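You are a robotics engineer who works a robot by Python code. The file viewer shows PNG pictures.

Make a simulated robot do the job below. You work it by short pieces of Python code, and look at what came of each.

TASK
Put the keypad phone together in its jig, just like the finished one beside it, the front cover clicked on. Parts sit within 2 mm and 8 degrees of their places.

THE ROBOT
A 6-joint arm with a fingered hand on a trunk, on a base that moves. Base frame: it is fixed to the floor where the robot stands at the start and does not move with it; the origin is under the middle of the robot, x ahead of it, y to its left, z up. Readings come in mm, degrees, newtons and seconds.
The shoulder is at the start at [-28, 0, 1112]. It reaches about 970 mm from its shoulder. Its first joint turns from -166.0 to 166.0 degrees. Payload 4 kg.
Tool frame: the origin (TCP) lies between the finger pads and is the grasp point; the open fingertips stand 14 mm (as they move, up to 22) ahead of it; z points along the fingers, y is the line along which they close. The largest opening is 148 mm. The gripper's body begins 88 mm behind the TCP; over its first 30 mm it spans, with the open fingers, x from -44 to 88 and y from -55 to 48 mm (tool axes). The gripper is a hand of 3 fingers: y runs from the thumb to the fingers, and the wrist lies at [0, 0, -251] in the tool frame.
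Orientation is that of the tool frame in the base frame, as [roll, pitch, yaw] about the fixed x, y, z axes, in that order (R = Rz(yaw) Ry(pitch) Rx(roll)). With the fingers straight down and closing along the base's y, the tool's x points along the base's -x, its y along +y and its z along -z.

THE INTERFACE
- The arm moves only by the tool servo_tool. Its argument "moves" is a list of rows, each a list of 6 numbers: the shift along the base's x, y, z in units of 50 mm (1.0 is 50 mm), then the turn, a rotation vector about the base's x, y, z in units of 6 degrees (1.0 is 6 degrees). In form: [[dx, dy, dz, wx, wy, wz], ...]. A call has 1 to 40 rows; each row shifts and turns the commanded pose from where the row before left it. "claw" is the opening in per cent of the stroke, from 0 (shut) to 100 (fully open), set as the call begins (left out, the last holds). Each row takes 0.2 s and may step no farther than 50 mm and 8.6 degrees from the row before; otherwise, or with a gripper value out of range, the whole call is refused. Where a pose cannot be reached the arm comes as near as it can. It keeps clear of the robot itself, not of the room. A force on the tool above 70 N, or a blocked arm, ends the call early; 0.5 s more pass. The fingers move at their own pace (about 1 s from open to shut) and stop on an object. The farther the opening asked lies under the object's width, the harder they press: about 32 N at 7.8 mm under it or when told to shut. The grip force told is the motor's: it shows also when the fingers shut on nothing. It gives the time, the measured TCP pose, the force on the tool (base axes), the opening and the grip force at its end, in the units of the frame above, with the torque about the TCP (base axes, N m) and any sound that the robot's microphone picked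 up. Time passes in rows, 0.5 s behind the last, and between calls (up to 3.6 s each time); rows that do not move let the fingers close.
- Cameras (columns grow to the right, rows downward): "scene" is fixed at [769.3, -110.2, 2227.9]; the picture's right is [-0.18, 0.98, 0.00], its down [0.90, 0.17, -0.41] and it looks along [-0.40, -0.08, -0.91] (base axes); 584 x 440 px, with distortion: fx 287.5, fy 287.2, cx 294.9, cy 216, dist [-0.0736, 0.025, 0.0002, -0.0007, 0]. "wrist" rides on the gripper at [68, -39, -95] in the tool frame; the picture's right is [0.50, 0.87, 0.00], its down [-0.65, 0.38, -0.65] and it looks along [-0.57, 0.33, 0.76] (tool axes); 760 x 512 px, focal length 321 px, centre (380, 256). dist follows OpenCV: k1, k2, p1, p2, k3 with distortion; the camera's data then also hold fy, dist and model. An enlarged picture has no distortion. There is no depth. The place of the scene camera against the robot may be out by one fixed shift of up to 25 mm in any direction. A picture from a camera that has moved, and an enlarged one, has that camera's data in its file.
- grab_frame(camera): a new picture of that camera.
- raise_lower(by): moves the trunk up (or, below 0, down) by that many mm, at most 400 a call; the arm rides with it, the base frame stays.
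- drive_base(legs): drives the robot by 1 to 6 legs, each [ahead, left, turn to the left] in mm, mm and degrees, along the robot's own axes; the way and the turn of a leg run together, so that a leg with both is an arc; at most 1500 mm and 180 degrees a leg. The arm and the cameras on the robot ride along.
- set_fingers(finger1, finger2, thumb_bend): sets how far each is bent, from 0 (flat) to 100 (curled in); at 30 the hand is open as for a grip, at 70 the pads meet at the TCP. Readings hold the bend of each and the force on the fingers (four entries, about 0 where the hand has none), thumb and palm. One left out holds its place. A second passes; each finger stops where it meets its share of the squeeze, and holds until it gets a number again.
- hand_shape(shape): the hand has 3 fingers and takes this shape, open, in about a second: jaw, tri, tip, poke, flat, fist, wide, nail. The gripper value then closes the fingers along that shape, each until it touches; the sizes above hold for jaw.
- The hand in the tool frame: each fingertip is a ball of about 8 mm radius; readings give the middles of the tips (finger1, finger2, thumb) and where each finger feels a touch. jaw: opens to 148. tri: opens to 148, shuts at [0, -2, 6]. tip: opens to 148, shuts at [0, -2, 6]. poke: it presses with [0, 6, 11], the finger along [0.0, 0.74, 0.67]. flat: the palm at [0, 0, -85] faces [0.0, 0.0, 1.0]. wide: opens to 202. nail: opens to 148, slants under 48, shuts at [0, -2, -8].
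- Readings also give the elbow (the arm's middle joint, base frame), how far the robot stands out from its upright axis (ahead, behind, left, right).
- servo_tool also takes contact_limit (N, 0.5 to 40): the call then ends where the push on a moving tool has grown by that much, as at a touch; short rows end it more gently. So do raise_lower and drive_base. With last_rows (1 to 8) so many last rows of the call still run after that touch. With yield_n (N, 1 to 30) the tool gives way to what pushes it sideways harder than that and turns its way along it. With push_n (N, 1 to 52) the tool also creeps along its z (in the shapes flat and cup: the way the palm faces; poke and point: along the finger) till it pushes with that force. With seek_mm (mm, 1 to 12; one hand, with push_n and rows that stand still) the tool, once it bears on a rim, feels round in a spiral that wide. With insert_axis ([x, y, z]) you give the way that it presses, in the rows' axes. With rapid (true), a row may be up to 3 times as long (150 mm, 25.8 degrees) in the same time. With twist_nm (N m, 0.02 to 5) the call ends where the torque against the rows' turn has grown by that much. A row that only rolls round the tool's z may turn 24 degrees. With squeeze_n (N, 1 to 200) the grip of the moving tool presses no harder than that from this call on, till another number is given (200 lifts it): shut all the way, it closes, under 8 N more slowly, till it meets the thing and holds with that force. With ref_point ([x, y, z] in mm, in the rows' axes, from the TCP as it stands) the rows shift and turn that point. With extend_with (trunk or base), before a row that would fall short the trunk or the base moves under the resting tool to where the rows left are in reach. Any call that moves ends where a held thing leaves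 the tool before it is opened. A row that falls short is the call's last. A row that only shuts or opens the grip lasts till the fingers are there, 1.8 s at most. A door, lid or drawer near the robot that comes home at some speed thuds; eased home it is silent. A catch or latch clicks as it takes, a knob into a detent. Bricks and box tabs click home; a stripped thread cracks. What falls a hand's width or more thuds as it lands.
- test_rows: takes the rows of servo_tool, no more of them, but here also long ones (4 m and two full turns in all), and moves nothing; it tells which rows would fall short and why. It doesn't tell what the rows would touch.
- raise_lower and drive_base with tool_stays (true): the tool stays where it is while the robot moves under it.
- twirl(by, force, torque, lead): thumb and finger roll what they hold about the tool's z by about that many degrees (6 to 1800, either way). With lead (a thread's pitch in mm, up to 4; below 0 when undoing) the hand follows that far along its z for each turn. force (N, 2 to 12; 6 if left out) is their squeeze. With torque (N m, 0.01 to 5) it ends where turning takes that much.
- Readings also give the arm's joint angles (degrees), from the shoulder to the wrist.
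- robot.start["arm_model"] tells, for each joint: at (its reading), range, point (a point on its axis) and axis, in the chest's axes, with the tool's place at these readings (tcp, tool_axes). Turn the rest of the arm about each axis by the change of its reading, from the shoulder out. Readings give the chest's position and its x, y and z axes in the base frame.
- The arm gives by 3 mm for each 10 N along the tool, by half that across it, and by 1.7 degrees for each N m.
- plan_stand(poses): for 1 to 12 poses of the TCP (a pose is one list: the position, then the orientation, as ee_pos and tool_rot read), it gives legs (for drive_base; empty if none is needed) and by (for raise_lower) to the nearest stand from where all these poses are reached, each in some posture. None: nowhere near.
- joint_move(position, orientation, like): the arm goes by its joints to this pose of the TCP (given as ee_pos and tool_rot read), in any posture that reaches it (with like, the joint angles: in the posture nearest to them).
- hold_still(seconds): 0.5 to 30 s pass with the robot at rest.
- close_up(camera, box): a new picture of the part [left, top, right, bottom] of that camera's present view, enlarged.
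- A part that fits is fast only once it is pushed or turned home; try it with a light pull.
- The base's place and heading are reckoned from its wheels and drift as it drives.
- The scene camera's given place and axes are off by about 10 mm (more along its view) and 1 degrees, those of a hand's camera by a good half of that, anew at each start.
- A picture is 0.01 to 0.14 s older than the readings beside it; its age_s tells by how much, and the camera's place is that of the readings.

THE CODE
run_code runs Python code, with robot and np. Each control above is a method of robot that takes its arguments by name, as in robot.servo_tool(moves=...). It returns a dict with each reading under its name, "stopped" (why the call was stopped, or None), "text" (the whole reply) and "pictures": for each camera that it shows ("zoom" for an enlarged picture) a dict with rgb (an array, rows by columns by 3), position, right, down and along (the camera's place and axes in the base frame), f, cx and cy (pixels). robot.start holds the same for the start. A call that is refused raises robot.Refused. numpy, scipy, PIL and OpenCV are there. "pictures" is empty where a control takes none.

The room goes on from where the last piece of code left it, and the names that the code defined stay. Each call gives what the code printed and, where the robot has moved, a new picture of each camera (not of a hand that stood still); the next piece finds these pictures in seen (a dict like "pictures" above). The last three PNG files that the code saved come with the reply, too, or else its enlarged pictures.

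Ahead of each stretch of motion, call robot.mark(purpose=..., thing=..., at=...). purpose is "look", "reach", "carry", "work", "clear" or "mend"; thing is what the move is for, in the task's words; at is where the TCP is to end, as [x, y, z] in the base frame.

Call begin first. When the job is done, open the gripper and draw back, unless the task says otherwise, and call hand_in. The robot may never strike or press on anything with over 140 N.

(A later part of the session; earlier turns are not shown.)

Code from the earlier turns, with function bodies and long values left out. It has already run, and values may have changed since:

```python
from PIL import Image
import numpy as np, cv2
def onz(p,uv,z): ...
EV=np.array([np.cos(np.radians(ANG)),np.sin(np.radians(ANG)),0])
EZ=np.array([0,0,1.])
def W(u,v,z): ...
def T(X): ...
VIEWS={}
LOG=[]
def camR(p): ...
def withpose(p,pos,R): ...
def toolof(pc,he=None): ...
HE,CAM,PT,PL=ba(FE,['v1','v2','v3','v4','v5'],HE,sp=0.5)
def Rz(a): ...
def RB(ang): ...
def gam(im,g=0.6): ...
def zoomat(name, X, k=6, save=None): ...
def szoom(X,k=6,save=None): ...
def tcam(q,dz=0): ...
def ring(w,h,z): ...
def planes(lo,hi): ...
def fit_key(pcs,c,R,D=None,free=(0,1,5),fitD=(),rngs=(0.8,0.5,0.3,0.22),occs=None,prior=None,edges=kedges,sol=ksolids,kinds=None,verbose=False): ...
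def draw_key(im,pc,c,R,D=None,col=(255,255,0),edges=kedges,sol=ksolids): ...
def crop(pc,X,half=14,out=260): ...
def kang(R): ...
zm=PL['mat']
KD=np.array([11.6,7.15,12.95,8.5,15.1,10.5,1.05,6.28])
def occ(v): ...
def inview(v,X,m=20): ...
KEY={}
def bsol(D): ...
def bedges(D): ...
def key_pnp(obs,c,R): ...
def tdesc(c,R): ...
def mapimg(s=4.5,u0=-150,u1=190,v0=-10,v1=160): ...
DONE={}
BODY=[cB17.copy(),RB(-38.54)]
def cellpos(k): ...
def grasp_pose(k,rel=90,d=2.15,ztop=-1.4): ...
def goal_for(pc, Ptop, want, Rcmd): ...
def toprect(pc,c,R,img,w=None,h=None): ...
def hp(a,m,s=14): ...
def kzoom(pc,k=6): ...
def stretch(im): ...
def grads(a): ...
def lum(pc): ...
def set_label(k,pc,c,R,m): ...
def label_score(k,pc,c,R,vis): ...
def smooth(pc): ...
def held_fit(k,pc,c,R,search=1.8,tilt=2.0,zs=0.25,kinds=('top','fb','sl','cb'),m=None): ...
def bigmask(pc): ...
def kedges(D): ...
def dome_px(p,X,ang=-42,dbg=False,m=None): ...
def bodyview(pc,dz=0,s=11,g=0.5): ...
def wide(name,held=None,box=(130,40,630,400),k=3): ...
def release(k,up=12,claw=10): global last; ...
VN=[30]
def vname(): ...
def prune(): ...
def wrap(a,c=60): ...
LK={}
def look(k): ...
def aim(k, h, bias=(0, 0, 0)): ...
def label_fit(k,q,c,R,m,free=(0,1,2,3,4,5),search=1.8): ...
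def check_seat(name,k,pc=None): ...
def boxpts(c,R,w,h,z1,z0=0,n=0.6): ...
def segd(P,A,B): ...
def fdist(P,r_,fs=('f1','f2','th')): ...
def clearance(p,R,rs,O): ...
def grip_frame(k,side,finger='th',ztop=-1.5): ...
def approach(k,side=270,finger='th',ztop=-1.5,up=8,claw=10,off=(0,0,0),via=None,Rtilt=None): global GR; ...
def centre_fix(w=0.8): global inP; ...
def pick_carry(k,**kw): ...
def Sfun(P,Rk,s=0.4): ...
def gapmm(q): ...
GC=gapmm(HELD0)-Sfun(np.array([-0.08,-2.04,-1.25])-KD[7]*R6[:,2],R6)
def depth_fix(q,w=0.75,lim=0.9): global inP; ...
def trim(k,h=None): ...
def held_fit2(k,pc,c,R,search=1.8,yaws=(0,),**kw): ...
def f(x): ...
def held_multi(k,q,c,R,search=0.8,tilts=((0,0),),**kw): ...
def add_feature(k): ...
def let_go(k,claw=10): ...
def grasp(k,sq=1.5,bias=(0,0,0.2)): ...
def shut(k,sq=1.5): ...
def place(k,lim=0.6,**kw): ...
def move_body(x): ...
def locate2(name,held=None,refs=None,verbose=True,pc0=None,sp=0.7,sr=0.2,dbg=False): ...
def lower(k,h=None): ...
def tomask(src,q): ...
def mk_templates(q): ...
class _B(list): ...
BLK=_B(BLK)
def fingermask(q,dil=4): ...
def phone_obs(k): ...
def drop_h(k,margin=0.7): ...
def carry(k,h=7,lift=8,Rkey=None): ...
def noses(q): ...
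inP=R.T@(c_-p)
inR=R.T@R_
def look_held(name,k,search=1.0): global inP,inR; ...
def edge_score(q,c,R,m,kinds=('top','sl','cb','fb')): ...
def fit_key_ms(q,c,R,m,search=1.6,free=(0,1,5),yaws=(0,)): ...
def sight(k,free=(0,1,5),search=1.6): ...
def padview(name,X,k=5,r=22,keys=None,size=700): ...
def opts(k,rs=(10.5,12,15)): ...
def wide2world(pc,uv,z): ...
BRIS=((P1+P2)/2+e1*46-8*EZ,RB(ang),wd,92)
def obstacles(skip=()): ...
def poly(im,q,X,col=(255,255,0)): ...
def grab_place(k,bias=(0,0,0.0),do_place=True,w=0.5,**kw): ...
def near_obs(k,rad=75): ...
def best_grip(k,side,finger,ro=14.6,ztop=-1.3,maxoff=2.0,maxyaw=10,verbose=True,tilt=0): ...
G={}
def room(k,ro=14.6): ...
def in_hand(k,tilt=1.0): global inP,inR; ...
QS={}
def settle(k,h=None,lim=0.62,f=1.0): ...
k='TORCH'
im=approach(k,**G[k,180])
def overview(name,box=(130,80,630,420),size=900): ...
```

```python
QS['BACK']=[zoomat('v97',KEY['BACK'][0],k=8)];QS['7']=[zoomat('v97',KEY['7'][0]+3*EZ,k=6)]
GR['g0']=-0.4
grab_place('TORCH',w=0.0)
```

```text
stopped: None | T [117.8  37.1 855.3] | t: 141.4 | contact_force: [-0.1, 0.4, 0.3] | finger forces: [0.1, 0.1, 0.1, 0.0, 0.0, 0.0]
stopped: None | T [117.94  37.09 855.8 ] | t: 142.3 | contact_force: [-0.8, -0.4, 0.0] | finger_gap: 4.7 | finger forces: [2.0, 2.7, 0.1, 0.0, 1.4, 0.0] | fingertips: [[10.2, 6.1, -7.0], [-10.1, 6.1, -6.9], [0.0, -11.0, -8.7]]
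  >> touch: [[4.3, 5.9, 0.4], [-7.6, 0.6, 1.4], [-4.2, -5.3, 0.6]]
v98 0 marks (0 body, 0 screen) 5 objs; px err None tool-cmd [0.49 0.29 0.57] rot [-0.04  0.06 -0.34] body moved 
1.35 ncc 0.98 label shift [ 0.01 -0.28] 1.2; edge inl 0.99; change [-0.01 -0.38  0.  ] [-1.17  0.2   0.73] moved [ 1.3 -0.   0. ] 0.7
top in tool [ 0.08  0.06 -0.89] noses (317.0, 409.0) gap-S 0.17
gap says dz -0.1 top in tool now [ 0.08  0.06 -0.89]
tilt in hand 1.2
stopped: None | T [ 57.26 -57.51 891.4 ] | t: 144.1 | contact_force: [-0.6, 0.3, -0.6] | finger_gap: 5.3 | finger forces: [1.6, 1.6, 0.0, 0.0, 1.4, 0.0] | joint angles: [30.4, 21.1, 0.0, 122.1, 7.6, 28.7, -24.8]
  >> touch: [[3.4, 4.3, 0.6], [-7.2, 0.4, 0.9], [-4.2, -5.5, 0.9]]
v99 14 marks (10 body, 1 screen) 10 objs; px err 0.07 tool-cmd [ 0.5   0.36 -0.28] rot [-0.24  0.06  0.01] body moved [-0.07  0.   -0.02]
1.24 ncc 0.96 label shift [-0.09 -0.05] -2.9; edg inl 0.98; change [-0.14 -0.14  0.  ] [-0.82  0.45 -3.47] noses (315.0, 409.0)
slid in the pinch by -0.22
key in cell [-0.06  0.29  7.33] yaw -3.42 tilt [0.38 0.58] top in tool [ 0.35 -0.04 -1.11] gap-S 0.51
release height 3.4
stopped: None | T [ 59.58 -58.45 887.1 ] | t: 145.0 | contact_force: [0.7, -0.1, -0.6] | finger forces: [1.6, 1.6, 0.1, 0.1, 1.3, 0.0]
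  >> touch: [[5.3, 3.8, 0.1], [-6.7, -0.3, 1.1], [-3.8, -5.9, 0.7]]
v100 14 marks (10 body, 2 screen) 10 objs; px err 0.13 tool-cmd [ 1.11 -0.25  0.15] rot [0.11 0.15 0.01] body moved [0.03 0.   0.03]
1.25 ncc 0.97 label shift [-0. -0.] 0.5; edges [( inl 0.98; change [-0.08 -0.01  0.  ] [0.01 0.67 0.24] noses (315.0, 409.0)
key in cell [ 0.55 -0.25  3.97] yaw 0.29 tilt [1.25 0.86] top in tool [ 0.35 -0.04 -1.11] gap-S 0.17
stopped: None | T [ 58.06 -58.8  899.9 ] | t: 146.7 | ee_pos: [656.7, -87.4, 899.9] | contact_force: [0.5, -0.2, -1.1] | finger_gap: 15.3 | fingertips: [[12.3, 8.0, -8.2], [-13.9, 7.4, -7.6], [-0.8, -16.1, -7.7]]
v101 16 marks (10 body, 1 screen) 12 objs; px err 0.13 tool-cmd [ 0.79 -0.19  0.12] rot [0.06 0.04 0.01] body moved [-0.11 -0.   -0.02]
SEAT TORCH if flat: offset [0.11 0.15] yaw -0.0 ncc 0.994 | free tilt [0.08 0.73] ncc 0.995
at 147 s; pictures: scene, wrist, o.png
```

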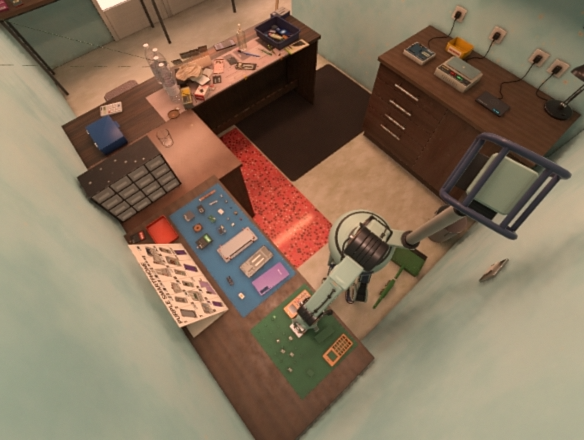

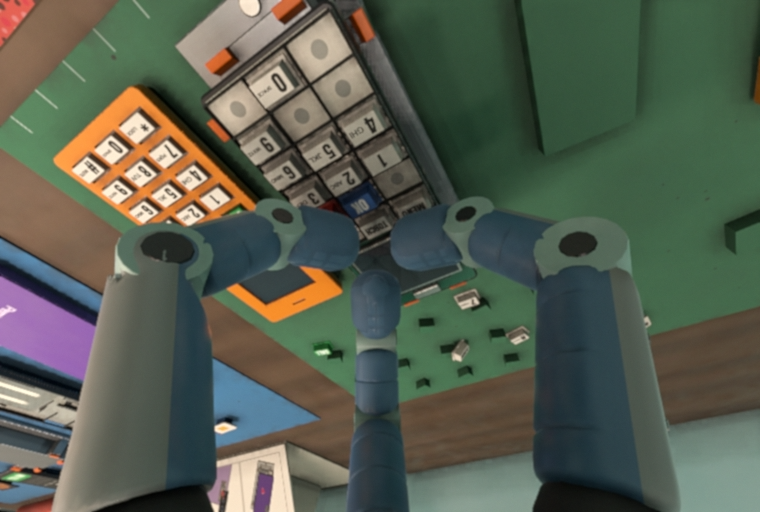

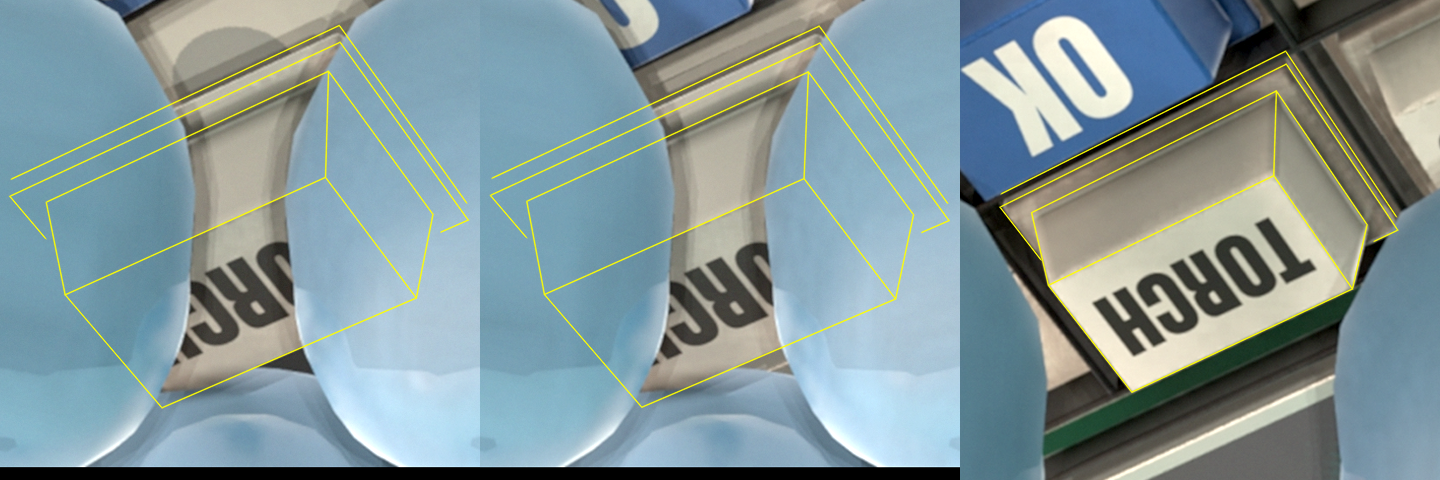

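```python
k='CALL'
G[k,180]=best_grip(k,180,'f1')
im=approach(k,**G[k,180]);room(k)
Image.fromarray(np.hstack([im,overview(f'v{VN[0]}')])).save('o.png')
```

```text
CALL 180 f1 yaw 67 turn [-0. -0. -4.] off [0.7 1.9 0. ] room (1.3, 'blk12') to key 2.0
stopped: None | T [165.56  40.32 864.7 ] | t: 148.3 | tool_rot: [180.0, 0.0, 63.2] | contact_force: [0.3, 0.1, 0.4] | finger_gap: 15.3 | joint angles: [44.3, 35.3, 0.0, 101.6, 9.5, 37.6, -24.5]
v102 0 marks (0 body, 0 screen) 5 objs; px err None tool-cmd [ 0.13  0.67 -0.11] rot [-0.1  -0.03 -0.57] body moved 
edge score 228 runner-up 159
key moved in map [-1.93  0.71  0.  ] 0.83 inl 0.64 top in tool [2.82 2.56 6.56]
room (-0.5, 'blk12')
at 148 s; pictures: scene, wrist, o.png
```

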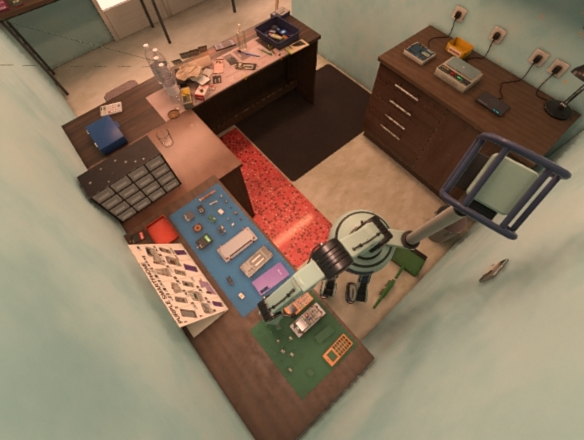

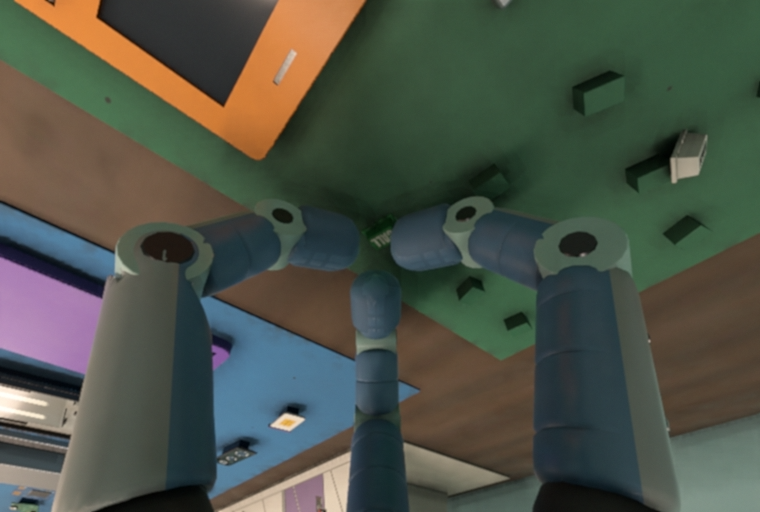

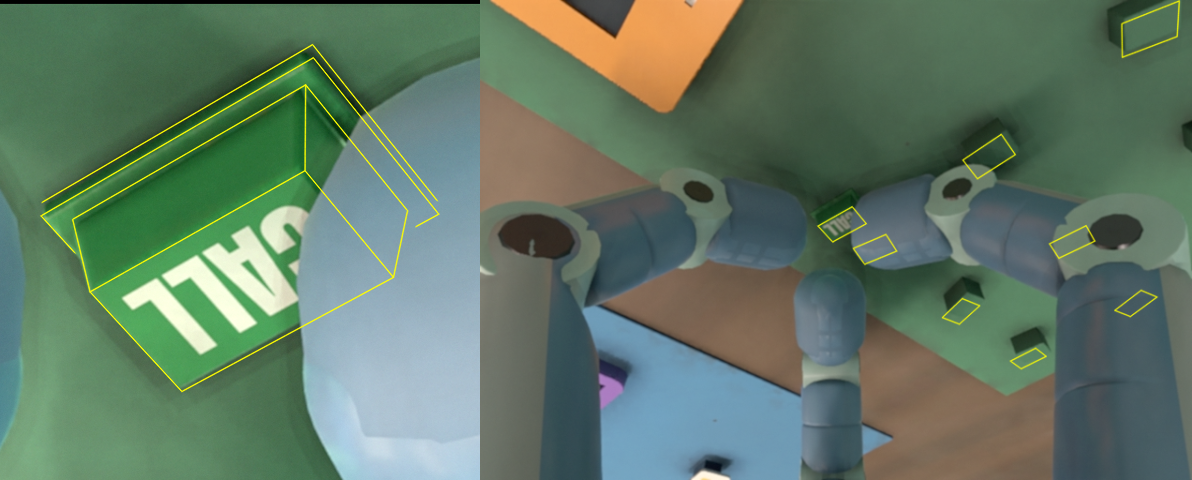

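```python
k='CALL'
gg=best_grip(k,180,'f1',maxyaw=16,maxoff=2.6,ro=15)
# riser as seen from the phone a moment ago
ims=[]
for v in ('v101','v99','v102'):
    if v not in CAM: continue
    q=crop(CAM[v],(KEY[k][0]+BLK[12][0])/2+3*EZ,20,480);im=stretch(q['rgb']);draw_key(im,q,*KEY[k]);c,R=BLK[12];poly(im,q,c+ring(10.5,7.2,8)@R.T,(255,0,255));poly(im,q,c+ring(10.5,7.2,0)@R.T,(255,0,255));ims.append(im)
Image.fromarray(np.hstack(ims)).save('o.png')
```

```text
CALL 180 f1 yaw 68 turn [ -0.  -0. -10.] off [1.  2.4 0. ] room (0.7, 'blk12') to key 1.9
at 148 s; pictures: o.png
```

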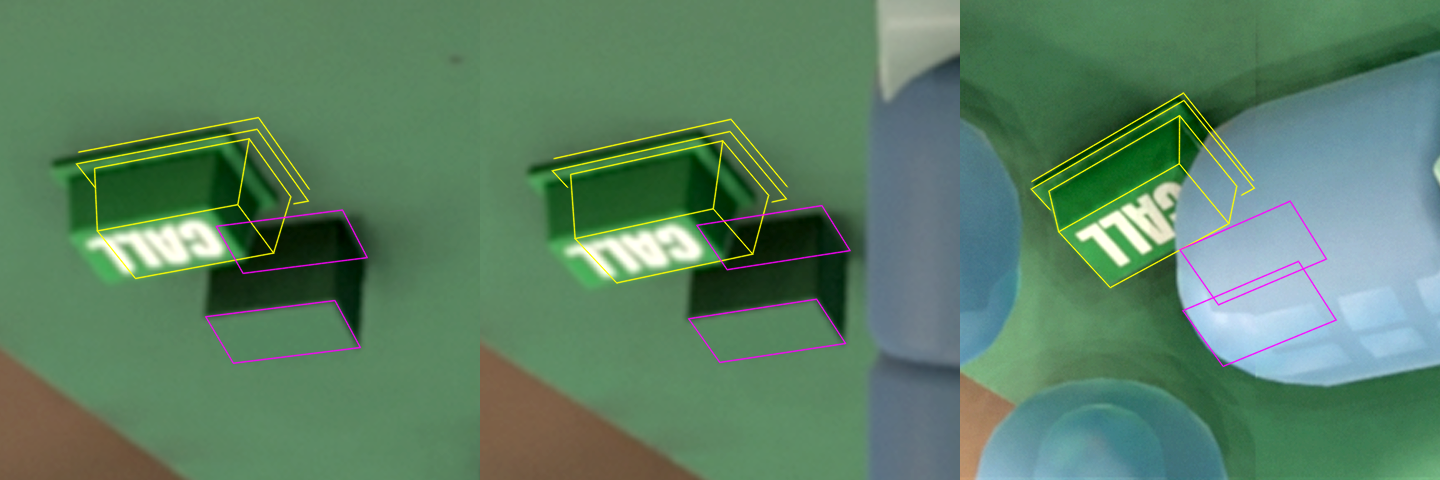

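```python
GR['g0']=-0.2
im=grasp('CALL',bias=(0,0,0.0))
if im is not None: Image.fromarray(im).save('o.png');print(inR)
```

```text
stopped: None | T [162.54  41.32 856.7 ] | t: 149.1 | contact_force: [-0.5, 0.1, 0.0] | finger forces: [0.0, 0.0, 0.0, 0.1, 0.0, 0.0]
stopped: None | T [162.54  41.32 856.8 ] | t: 150.2 | contact_force: [0.1, -0.6, 0.1] | finger_gap: 7.2 | finger forces: [1.3, 1.4, 0.1, 0.0, 1.5, 0.0] | fingertips: [[10.5, 6.1, -8.1], [-10.6, 5.6, -8.7], [0.1, -11.4, -8.3]]
  >> touch: [[4.5, 4.8, -0.5], [-7.4, 1.4, -0.6], [-2.9, -6.2, 0.2]]
v103 0 marks (0 body, 0 screen) 4 objs; px err None tool-cmd [0.03 0.06 0.29] rot [-0.12 -0.01 -0.04] body moved 
1.22 ncc 0.87 label shift [0.3  0.42] -5.3; edges inl 0.99; change [0.32 0.22 0.  ] [-1.13 -0.52 -4.12] moved [-1.7  0.   0. ] -4.1
top in tool [-0.14  1.19 -0.88] noses (327.0, 422.0) gap-S 1.06
[[-0.87 -0.49 -0.  ]
 [-0.49  0.87  0.02]
 [-0.01  0.02 -1.  ]]
at 150 s; pictures: scene, wrist, o.png
```

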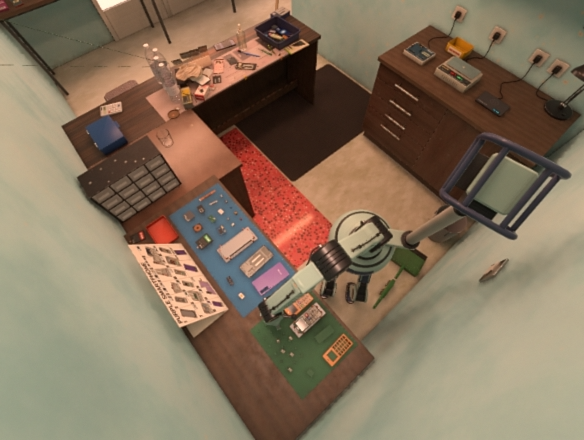

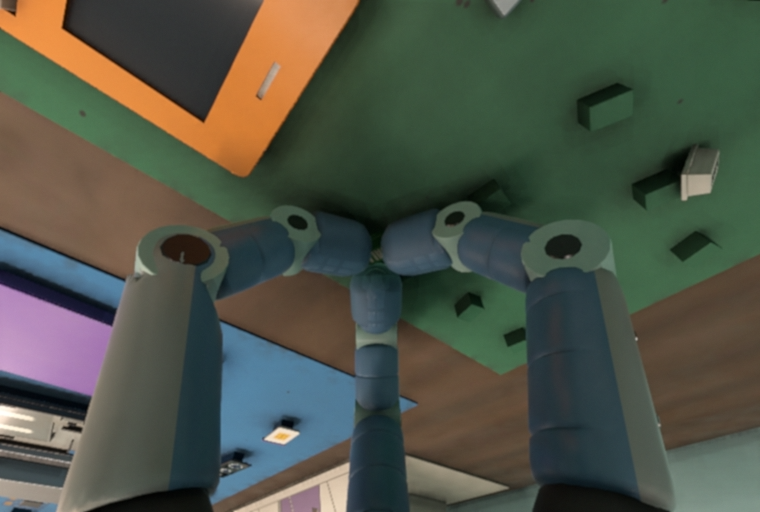

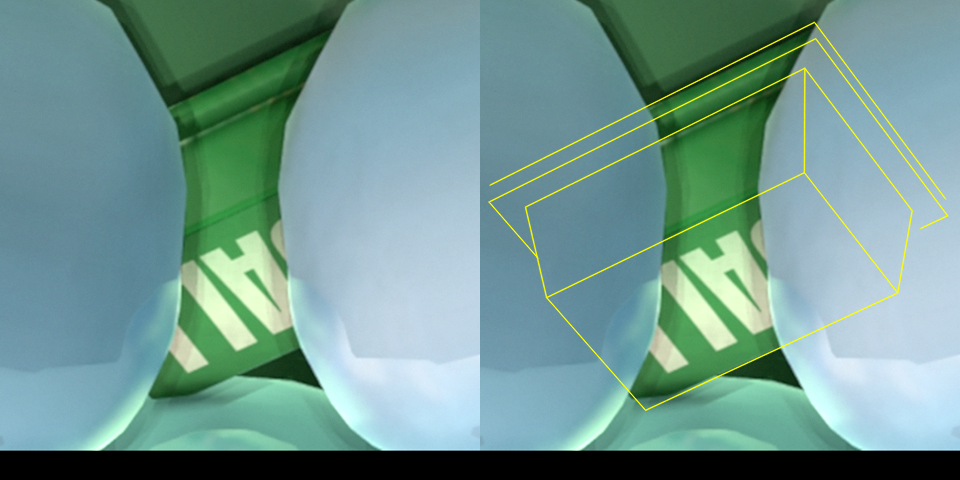

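```python
depth_fix(GR['qz'],w=0.9);place('CALL')
```

```text
gap says dz -0.64 top in tool now [ 0.29  0.95 -1.46]
stopped: None | T [ 43.34 -71.45 889.8 ] | t: 152.4 | contact_force: [0.0, 0.3, 0.0] | finger_gap: 7.3 | finger forces: [1.2, 1.2, 0.1, 0.0, 1.4, 0.0] | joint angles: [28.5, 20.1, 0.0, 123.9, 9.2, 27.8, -26.7]
  >> touch: [[5.5, 4.8, -1.3], [-6.7, 1.3, -0.5], [-3.1, -5.7, -0.1]]
v104 12 marks (8 body, 2 screen) 10 objs; px err 0.11 tool-cmd [ 1.09  0.84 -0.27] rot [ 0.02 -0.09  0.01] body moved [ 0.08 -0.03  0.01]
1.22 ncc 0.91 label shift [-0.01 -0.06] -1.8; edg inl 0.96; change [0.11 0.09 0.  ] [ 1.61 -1.12 -0.68] noses (326.0, 420.0)
key in cell [0.7  1.1  7.13] yaw -0.73 tilt [-1.17 -1.55] top in tool [ 0.35  0.89 -1.46] gap-S 0.19
release height 3.8
stopped: None | T [ 42.45 -70.37 886.3 ] | t: 153.2 | contact_force: [0.3, -0.7, 0.6] | finger forces: [1.2, 1.2, 0.1, 0.1, 1.3, 0.1]
  >> touch: [[4.9, 5.0, -0.9], [-6.9, 0.3, -1.2], [-2.9, -5.2, -0.7]]
v105 10 marks (6 body, 2 screen) 9 objs; px err 0.13 tool-cmd [ 1.05  0.72 -0.7 ] rot [ 0.11 -0.07  0.  ] body moved [-0.01 -0.01  0.  ]
1.24 ncc 0.96 label shift [0.   0.03] -0.7; edges inl 0.96; change [ 0.06 -0.02  0.  ] [-0.22 -0.61 -0.53] noses (326.0, 420.0)
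key in cell [0.53 0.65 3.52] yaw -1.26 tilt [-1.73 -1.25] top in tool [ 0.35  0.89 -1.46] gap-S 0.13
NOT RELEASED
at 153 s; pictures: scene, wrist, o.png
```

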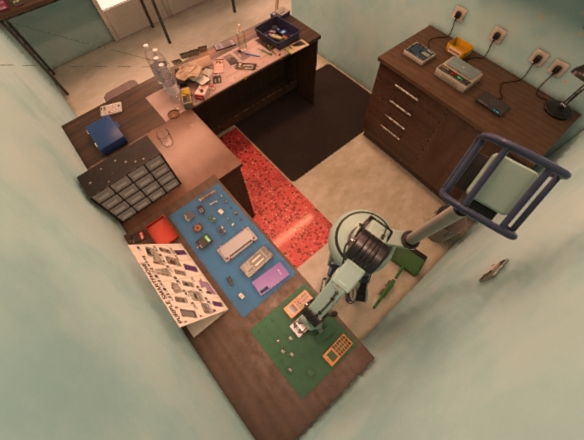

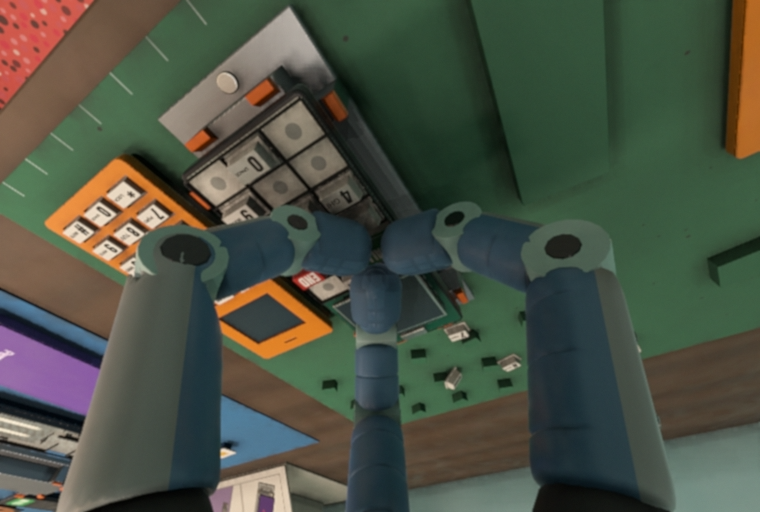

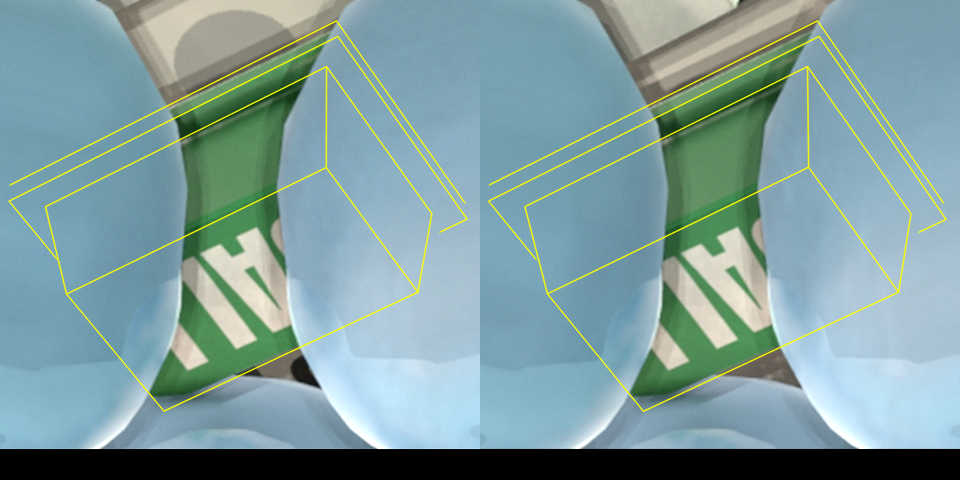

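```python
settle('CALL',3.5,f=0.8)
```

```text
stopped: None | T [ 41.32 -71.04 886.  ] | t: 153.7 | contact_force: [-0.7, 0.6, 0.1] | finger forces: [1.2, 1.2, 0.0, 0.1, 1.3, 0.0]
  >> touch: [[4.7, 5.3, -0.8], [-6.6, 0.9, -1.2], [-3.0, -6.0, 0.1]]
v106 10 marks (6 body, 3 screen) 9 objs; px err 0.11 tool-cmd [ 0.78  0.55 -0.65] rot [ 0.11 -0.06  0.01] body moved [ 0.01  0.01 -0.01]
1.23 ncc 0.95 label shift [0.   0.02] -0.2; edges inl 0.96; change [0.03 0.   0.  ] [ 0.01 -0.25 -0.08] noses (326.0, 420.0)
key in cell [-0.12  0.01  3.55] yaw -1.33 tilt [-1.97 -1.27] top in tool [ 0.35  0.89 -1.46] gap-S 0.12
stopped: None | T [ 41.3  -72.74 900.4 ] | t: 155.3 | ee_pos: [656.6, -65.6, 900.4] | contact_force: [-0.2, 0.6, -0.4] | finger_gap: 15.4 | fingertips: [[12.9, 6.7, -8.4], [-12.8, 6.8, -8.1], [0.7, -14.7, -7.9]]
v107 10 marks (7 body, 2 screen) 10 objs; px err 0.1 tool-cmd [0.94 0.12 0.63] rot [ 0.11 -0.04  0.03] body moved [0.03 0.05 0.02]
SEAT CALL if flat: offset [-0.22 -0.01] yaw -1.1 ncc 0.972 | free tilt [-1.02 -0.65] ncc 0.982
at 155 s; pictures: scene, wrist, o.png
```

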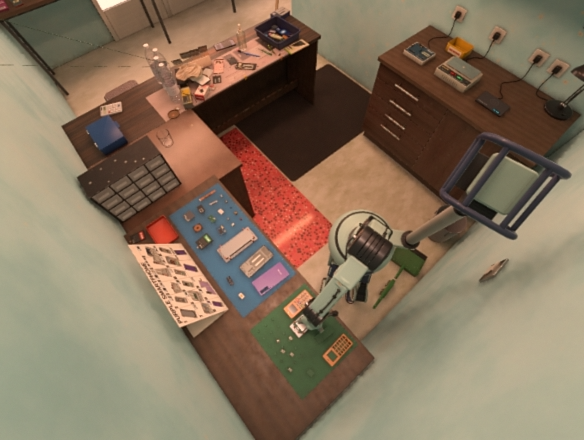

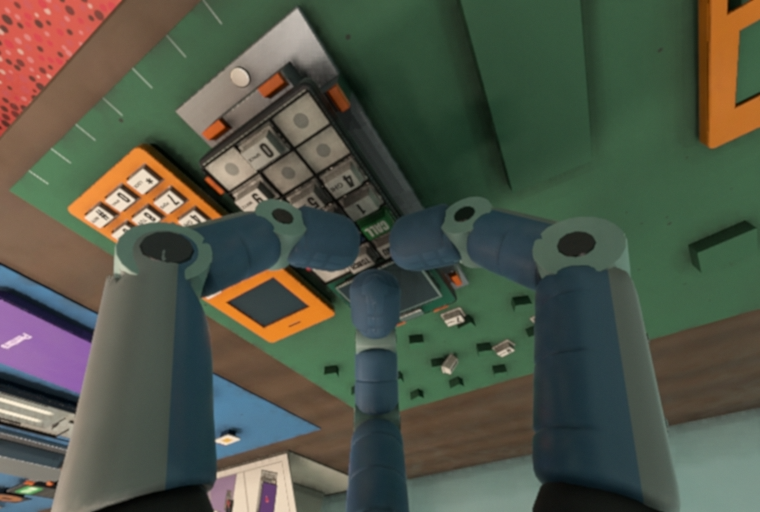

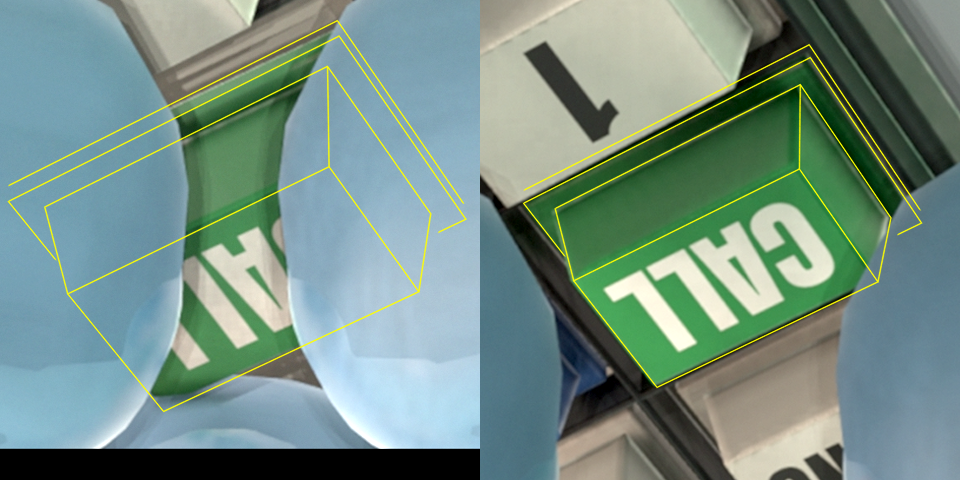

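```python
k='8'
gg=best_grip(k,0,'f2',maxyaw=12,ro=15,ztop=-1.4)
im=approach(k,**gg);room(k,15)
Image.fromarray(np.hstack([im,overview(f'v{VN[0]}')])).save('o.png')
```

```text
8 0 f2 yaw 31 turn [  0.  -0. -12.] off [1.1 1.6 0. ] room (2.0, 'blk5') to key 3.0
stopped: None | T [ -9.07  81.43 864.9 ] | t: 157.8 | tool_rot: [-179.7, 0.0, 18.7] | contact_force: [-0.3, -0.3, -0.2] | finger_gap: 15.4 | joint angles: [26.3, 40.2, 0.0, 88.1, 5.5, 44.5, 41.6]
v108 2 marks (0 body, 0 screen) 17 objs; px err 0.29 tool-cmd [1.68 0.76 0.23] rot [ 0.1  -0.06  0.09] body moved 
edge score 339 runner-up 227
key moved in map [ 0.02 -0.08  0.  ] 0.14 inl 0.83 top in tool [1.76 0.13 6.83]
room (2.1, 'blk8')
at 158 s; pictures: scene, wrist, o.png
```

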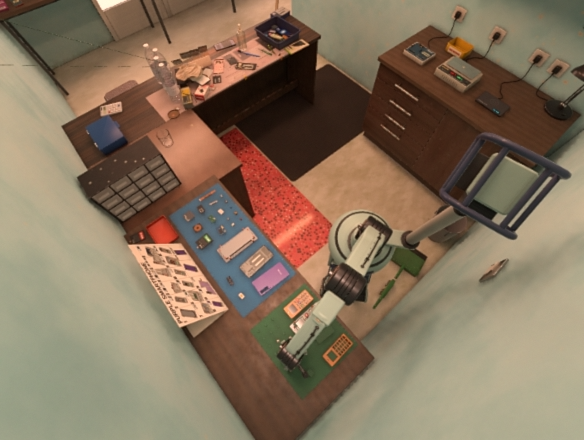

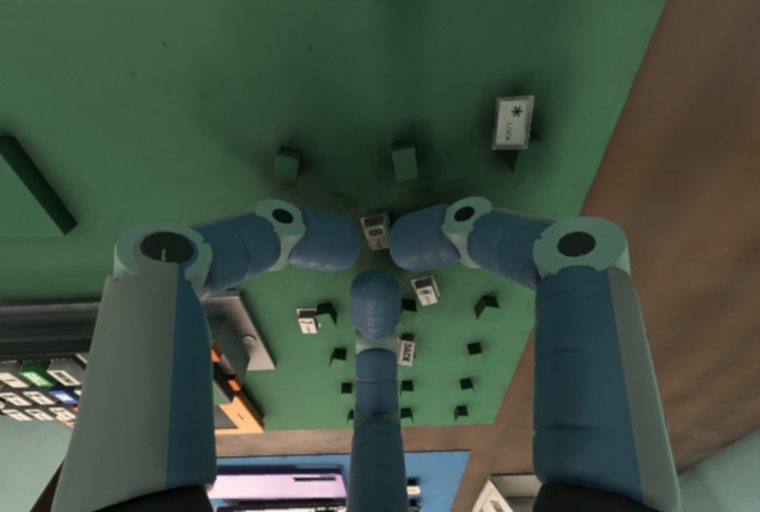

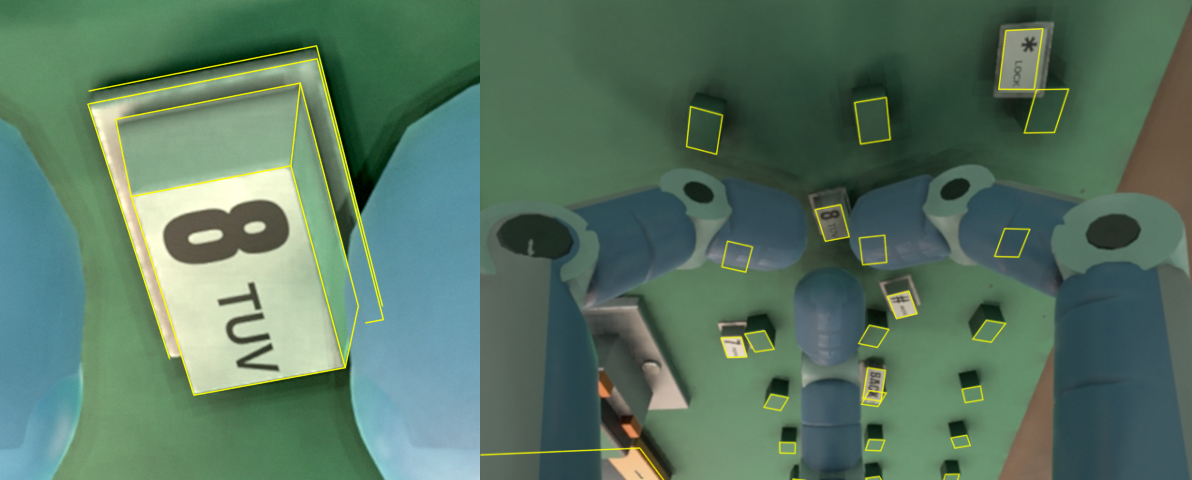

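```python
QS['*'].append(zoomat('v108',KEY['*'][0],k=7))
GR['g0']=0.1
im=grasp('8',bias=(0,0,0.0))
if im is not None: Image.fromarray(im).save('o.png');print(inR)
```

```text
stopped: None | T [-10.37  79.71 854.7 ] | t: 158.5 | contact_force: [-0.2, 0.0, -0.6] | finger forces: [0.1, 0.0, 0.0, 0.0, 0.1, 0.0]
stopped: None | T [ -9.93  80.59 855.7 ] | t: 159.4 | contact_force: [-0.1, 0.4, 0.7] | finger_gap: 6.9 | finger forces: [1.3, 1.5, 0.0, 0.0, 1.5, 0.0] | fingertips: [[10.4, 6.0, -8.4], [-9.4, 5.8, -7.9], [0.2, -11.1, -7.8]]
  >> touch: [[7.8, 0.0, 0.1], [-5.4, 1.4, -0.6], [3.1, -6.1, 0.1]]
v109 2 marks (0 body, 0 screen) 17 objs; px err 0.18 tool-cmd [1.39 0.69 0.46] rot [0.08 0.01 0.05] body moved 
1.33 ncc 0.95 label shift [-0.43  0.79] 0.5; edge inl 0.99; change [-0.52  0.78  0.  ] [-0.07  0.64  0.68] moved [0.  0.9 0. ] 0.7
top in tool [ 0.84  1.15 -1.17] noses (318.0, 419.0) gap-S 0.32
[[-0.73  0.68 -0.01]
 [ 0.68  0.73  0.01]
 [ 0.01  0.   -1.  ]]
at 159 s; pictures: scene, wrist, o.png
```

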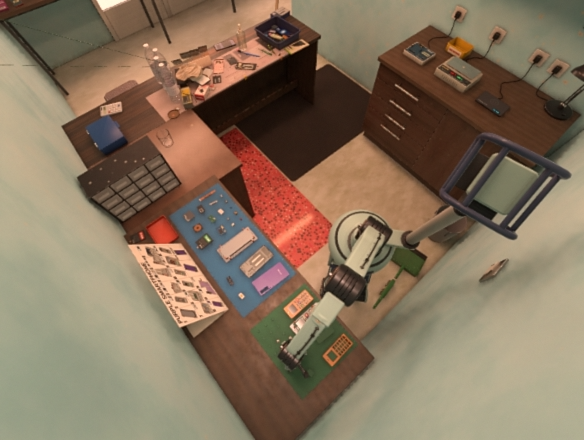

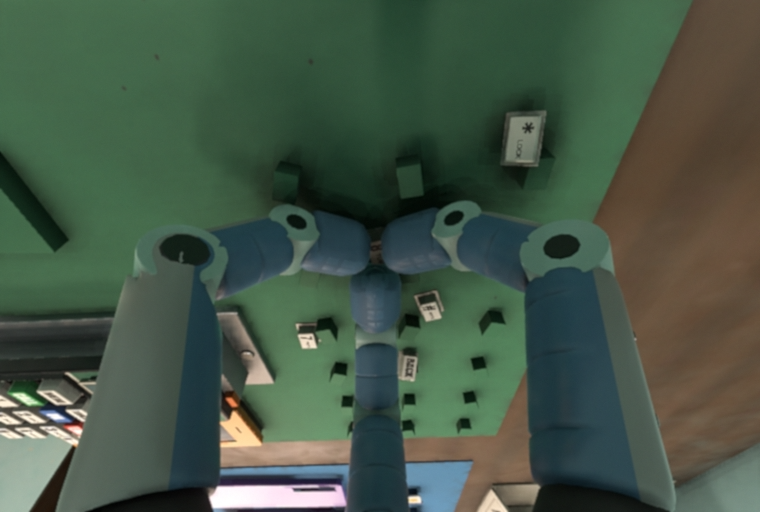

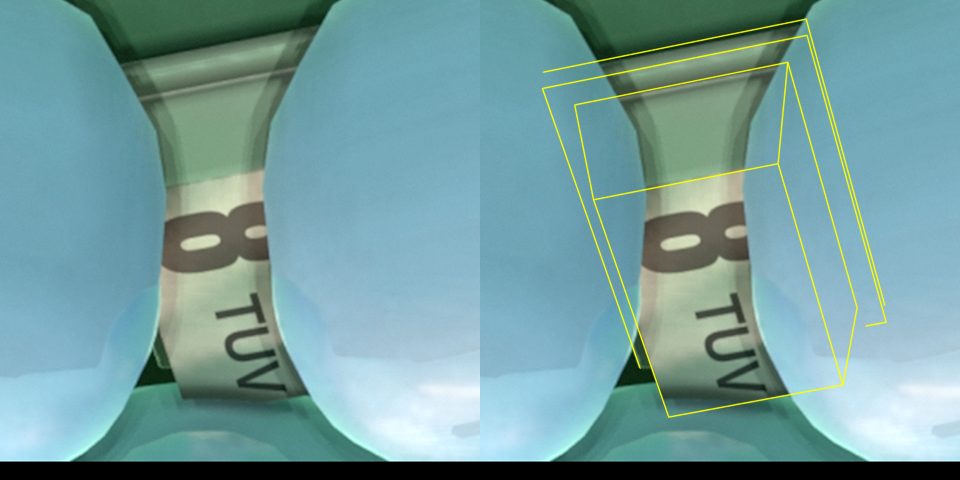

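```python
def look_held(name,k,search=1.0):
    global inP,inR
    pc=wide(name,k);p,R=toolof(pc);qz=kzoom(pc,10);GR['qz']=qz
    o=held_multi(k,qz,p+R@inP,R@inR,search=search,zs=0.03,tilt=3)
    if float(o[3][4:8])<0.92 or o[0]<1.15:
        os_=[o]+[held_multi(k,qz,p+R@inP,R@inR@Rz(a),search=1.2,zs=0.03,tilt=3) for a in (-12,-6,6,12)];o=max(os_,key=lambda t:t[0]+float(t[3][4:8]))
    if float(o[3][4:8])<0.88 or o[0]<1.1:
        o=max([o,held_multi(k,qz,o[1],o[2],search=1.4,tilts=((0,0),(6,0),(-6,0),(12,0),(-12,0),(0,6),(0,-6)),zs=0.03,tilt=4)],key=lambda t:t[0])
    s_,c_,R_,info,im=o
    print(round(s_,2),info[:44],info[info.index('inl'):],'noses',noses(qz))
    inP=R.T@(c_-p);inR=R.T@R_
    e=gapmm(qz)-GC-Sfun(inP,inR)-GR.get('g0',0)
    if abs(e)>0.45 and abs(e)<3:
        o=tcam(VIEWS['v1'])['position'];d=inP+KD[7]*inR[:,2]-o;d=d/d[2];dz=0.7*e/(Sfun(inP+d,inR)-Sfun(inP,inR));inP=inP+dz*d;c_=p+R@inP;print('slid in the pinch by',round(dz,2))
    cm=c_+1.5*(R_[:,2]-EZ)
    off=BODY[1].T@(cm-cellpos(k));print('key in cell',off,'yaw',round(kang(R_)-kang(BODY[1]),2),'tilt',np.degrees((BODY[1].T@R_)[:2,2]),'top in tool',inP+KD[7]*inR[:,2],'gap-S',round(e,2))
    return pc,cm,R_,off,im
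place('8')
```

```text
stopped: stopped in row 9: the held thing left the tool; the commanded pose is now the measured one | T [ 37.89 -50.67 898.4 ] | t: 161.5 | contact_force: [0.9, -0.3, -0.2] | finger_gap: 0.2 | finger forces: [0.0, 0.0, 0.0, 0.1, 0.1, 0.1] | joint angles: [28.0, 21.4, 0.0, 119.0, 6.4, 32.3, 46.9]
v110 12 marks (4 body, 1 screen) 4 objs; px err 0.14 tool-cmd [ 0.46  0.57 -0.32] rot [0.05 0.31 0.14] body moved [ 0.05 -0.32 -0.02]
code59:31: RuntimeWarning: invalid value encountered in scalar divide
  La=np.array([((wgt*xx).sum()/wgt.sum()+0.5-t.shape[1]/2)/LS,-((wgt*yy).sum()/wgt.sum()+0.5-t.shape[0]/2)/LS,KD[7]]);ua=proj(pc,c1+R1@La);da=proj(pc,c1+R1@(La+[0,2,0]))-ua
Traceback (most recent call last):
  File "code68", line 18, in look
    pc,c_,R_,off,im=look_held(vname(),k);LK.update(pc=pc,c=c_,R=R_,off=off);return im
                    ~~~~~~~~~^^^^^^^^^^^
  File "code139", line 4, in look_held
    o=held_multi(k,qz,p+R@inP,R@inR,search=search,zs=0.03,tilt=3)
  File "code80", line 7, in held_multi
    c_,R_,info,im=held_fit(k,q,cn,Rn,search=search,m=m,**kw)
                  ~~~~~~~~^^^^^^^^^^^^^^^^^^^^^^^^^^^^^^^^^^
  File "code59", line 45, in held_fit
    s=least_squares(f,np.zeros(6),loss='cauchy');cc,RR=un(s.x)
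ValueError: Residuals are not finite in the initial point.
at 162 s; pictures: scene, wrist, 1177_zoom.png, 1178_zoom.png, 1179_zoom.png
```

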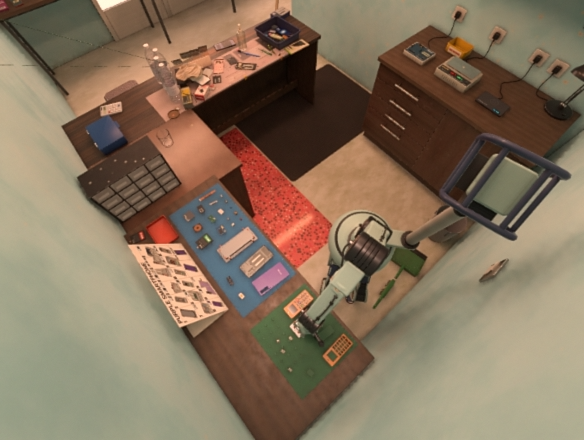

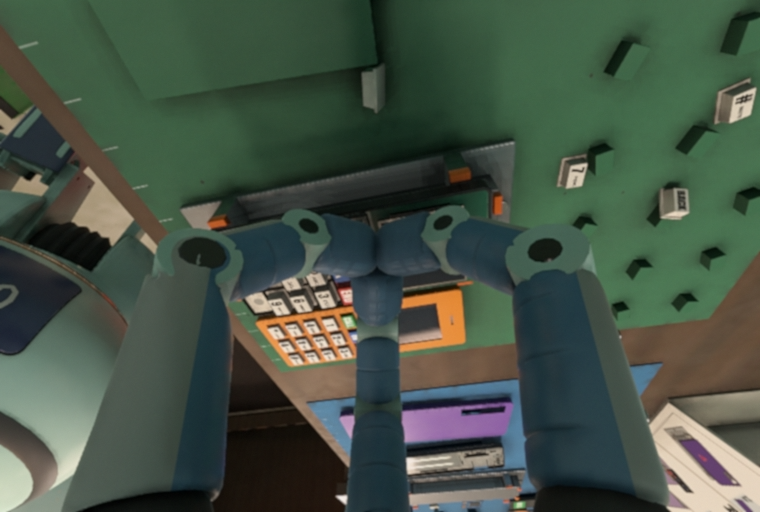

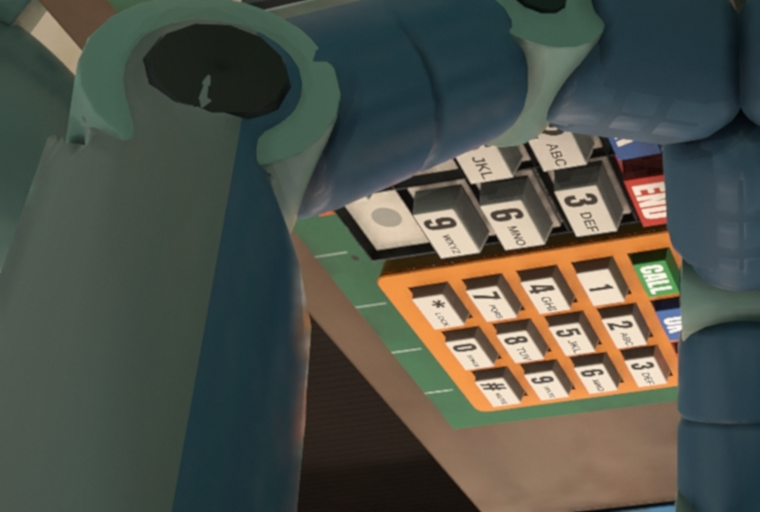

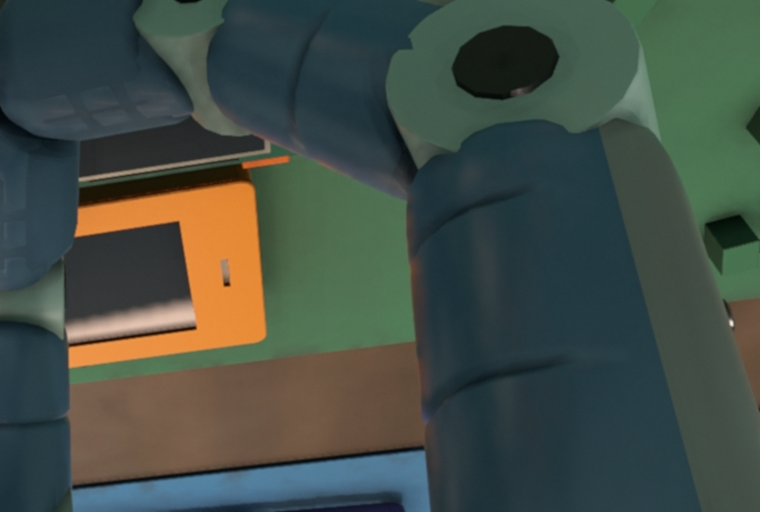

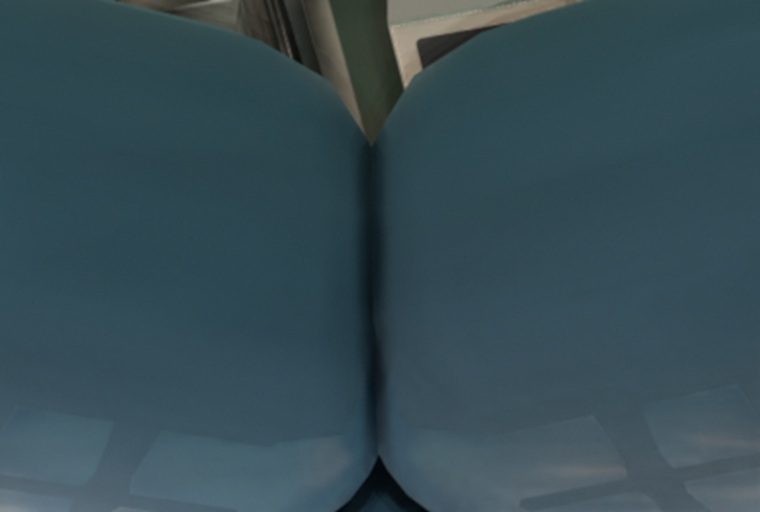

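```python
print(LOG[-1][2].get('text','')[:900])
X=wide2world(CAM['v110'],(373,87),zm+5);print(T(X))
q8=zoomat('v110',X,k=7);s8=szoom(X,k=12)
Image.fromarray(np.hstack([stretch(gam(q8['rgb'],0.7)),cv2.resize(s8['rgb'],(680,512))])).save('o.png')
```

```text
t: 161.5
ee_pos: [675.8, -77.0, 898.4]
tool_rot: [179.7, 0.4, 10.2]
contact_force: [0.9, -0.3, -0.2]
moment: [0.0, 0.02, -0.02]
finger_gap: 0.2
gripper_force: 1.5
shape: nail
bend: [74.0, 74.0, 64.0]
finger forces: [0.0, 0.0, 0.0, 0.1, 0.1, 0.1]
fingertips: [[6.5, 3.2, -6.6], [-7.1, 5.0, -6.8], [0.2, -7.7, -7.5]]
joint angles: [28.0, 21.4, 0.0, 119.0, 6.4, 32.3, 46.9]
elbow: [493.6, 43.5, 1421.7]
joints allow a turn about the tool's z of: [120.0, -220.0]
trunk travel left (down, up): [-262.0, 54.0]
robot x, y, heading: [322.5, 123.2, 0.2]
stands out: [441.0, 285.0, 359.0, 260.0]
chest position: [264.9, 122.3, 1115.8]
chest axes: [[0.9894, 0.0057, -0.1454], [-0.0057, 1.0, 0.0003], [0.1454, 0.0005, 0.9894]]
stopped in row 9: the held thing left the tool; the commanded pose is now the measured one
[ -8.39 -41.25 855.65]
at 162 s; pictures: o.png
```

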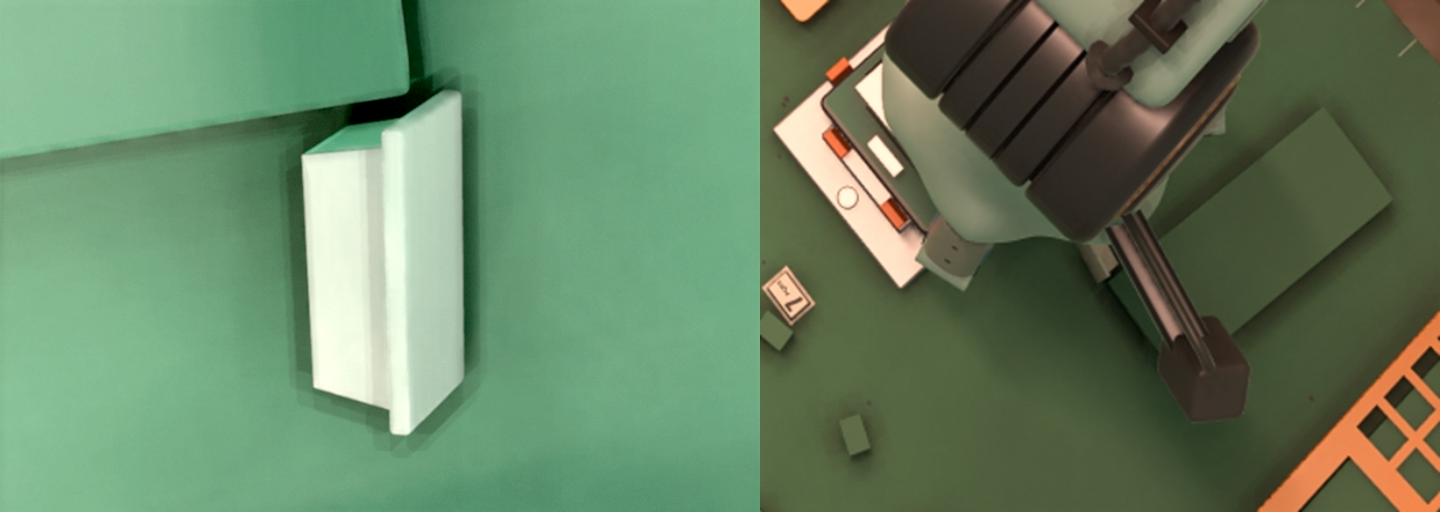

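```python
A=onz(q8,(392,132),zm+9.85);B=onz(q8,(400,430),zm+9.85);print(T(A),T(B),np.linalg.norm(A-B))
ex=(B-A)/np.linalg.norm(B-A);dv=np.cross(EZ,ex);dv*=np.sign(dv@EV);th=np.radians(107.8)
def rolled(piv,ex,dv,th):
    ey=np.cos(th)*dv+np.sin(th)*EZ;ez=-np.sin(th)*dv+np.cos(th)*EZ;R=np.c_[np.cross(ey,ez),ey,ez];return piv+5.25*ey,R
piv=(A+B)/2+3.7*dv;piv[2]=zm+0.32
c0,R0=rolled(piv,ex,dv,th);m0=np.zeros(q8['rgb'].shape[:2],bool)
out=[]
for dx in (-0.6,0,0.6):
    for dy in (-0.6,0,0.6):
        c_,R_,_,info=fit_key([q8],c0+dx*ex+dy*dv,R0,free=(0,1,5),rngs=(0.7,0.4,0.25));out.append((edge_score(q8,c_,R_,m0,None),c_,R_,info))
_,c8,R8,info=max(out,key=lambda t:t[0]);print(tdesc(c8,R8),info['inl'])
c9,R9,_,info=fit_key([q8],c8,R8,free=(0,1,2,3,4,5),rngs=(0.4,0.25));print(tdesc(c9,R9),info['inl'],info['sd'])
im=stretch(gam(q8['rgb'],0.7));draw_key(im,q8,c8,R8);poly(im,q8,BRIS[0]+ring(BRIS[2],BRIS[3],8)@BRIS[1].T,(255,0,255))
Image.fromarray(im).save('o.png')
```

```text
[-15.12 -39.25 860.5 ] [ -0.65 -41.7  860.5 ] 14.668624817697918
[ -7.46 -38.32 855.96] normal [-0.16 -0.94 -0.31] tilt 107.8 xaxis [ 0.99 -0.17  0.  ] 0.6605504587155964
[ -7.14 -38.38 854.35] normal [-0.16 -0.93 -0.32] tilt 108.8 xaxis [ 0.99 -0.17  0.  ] 0.8144796380090498 [0.02 0.02 0.14 0.11 0.14 0.07]
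at 162 s; pictures: o.png
```

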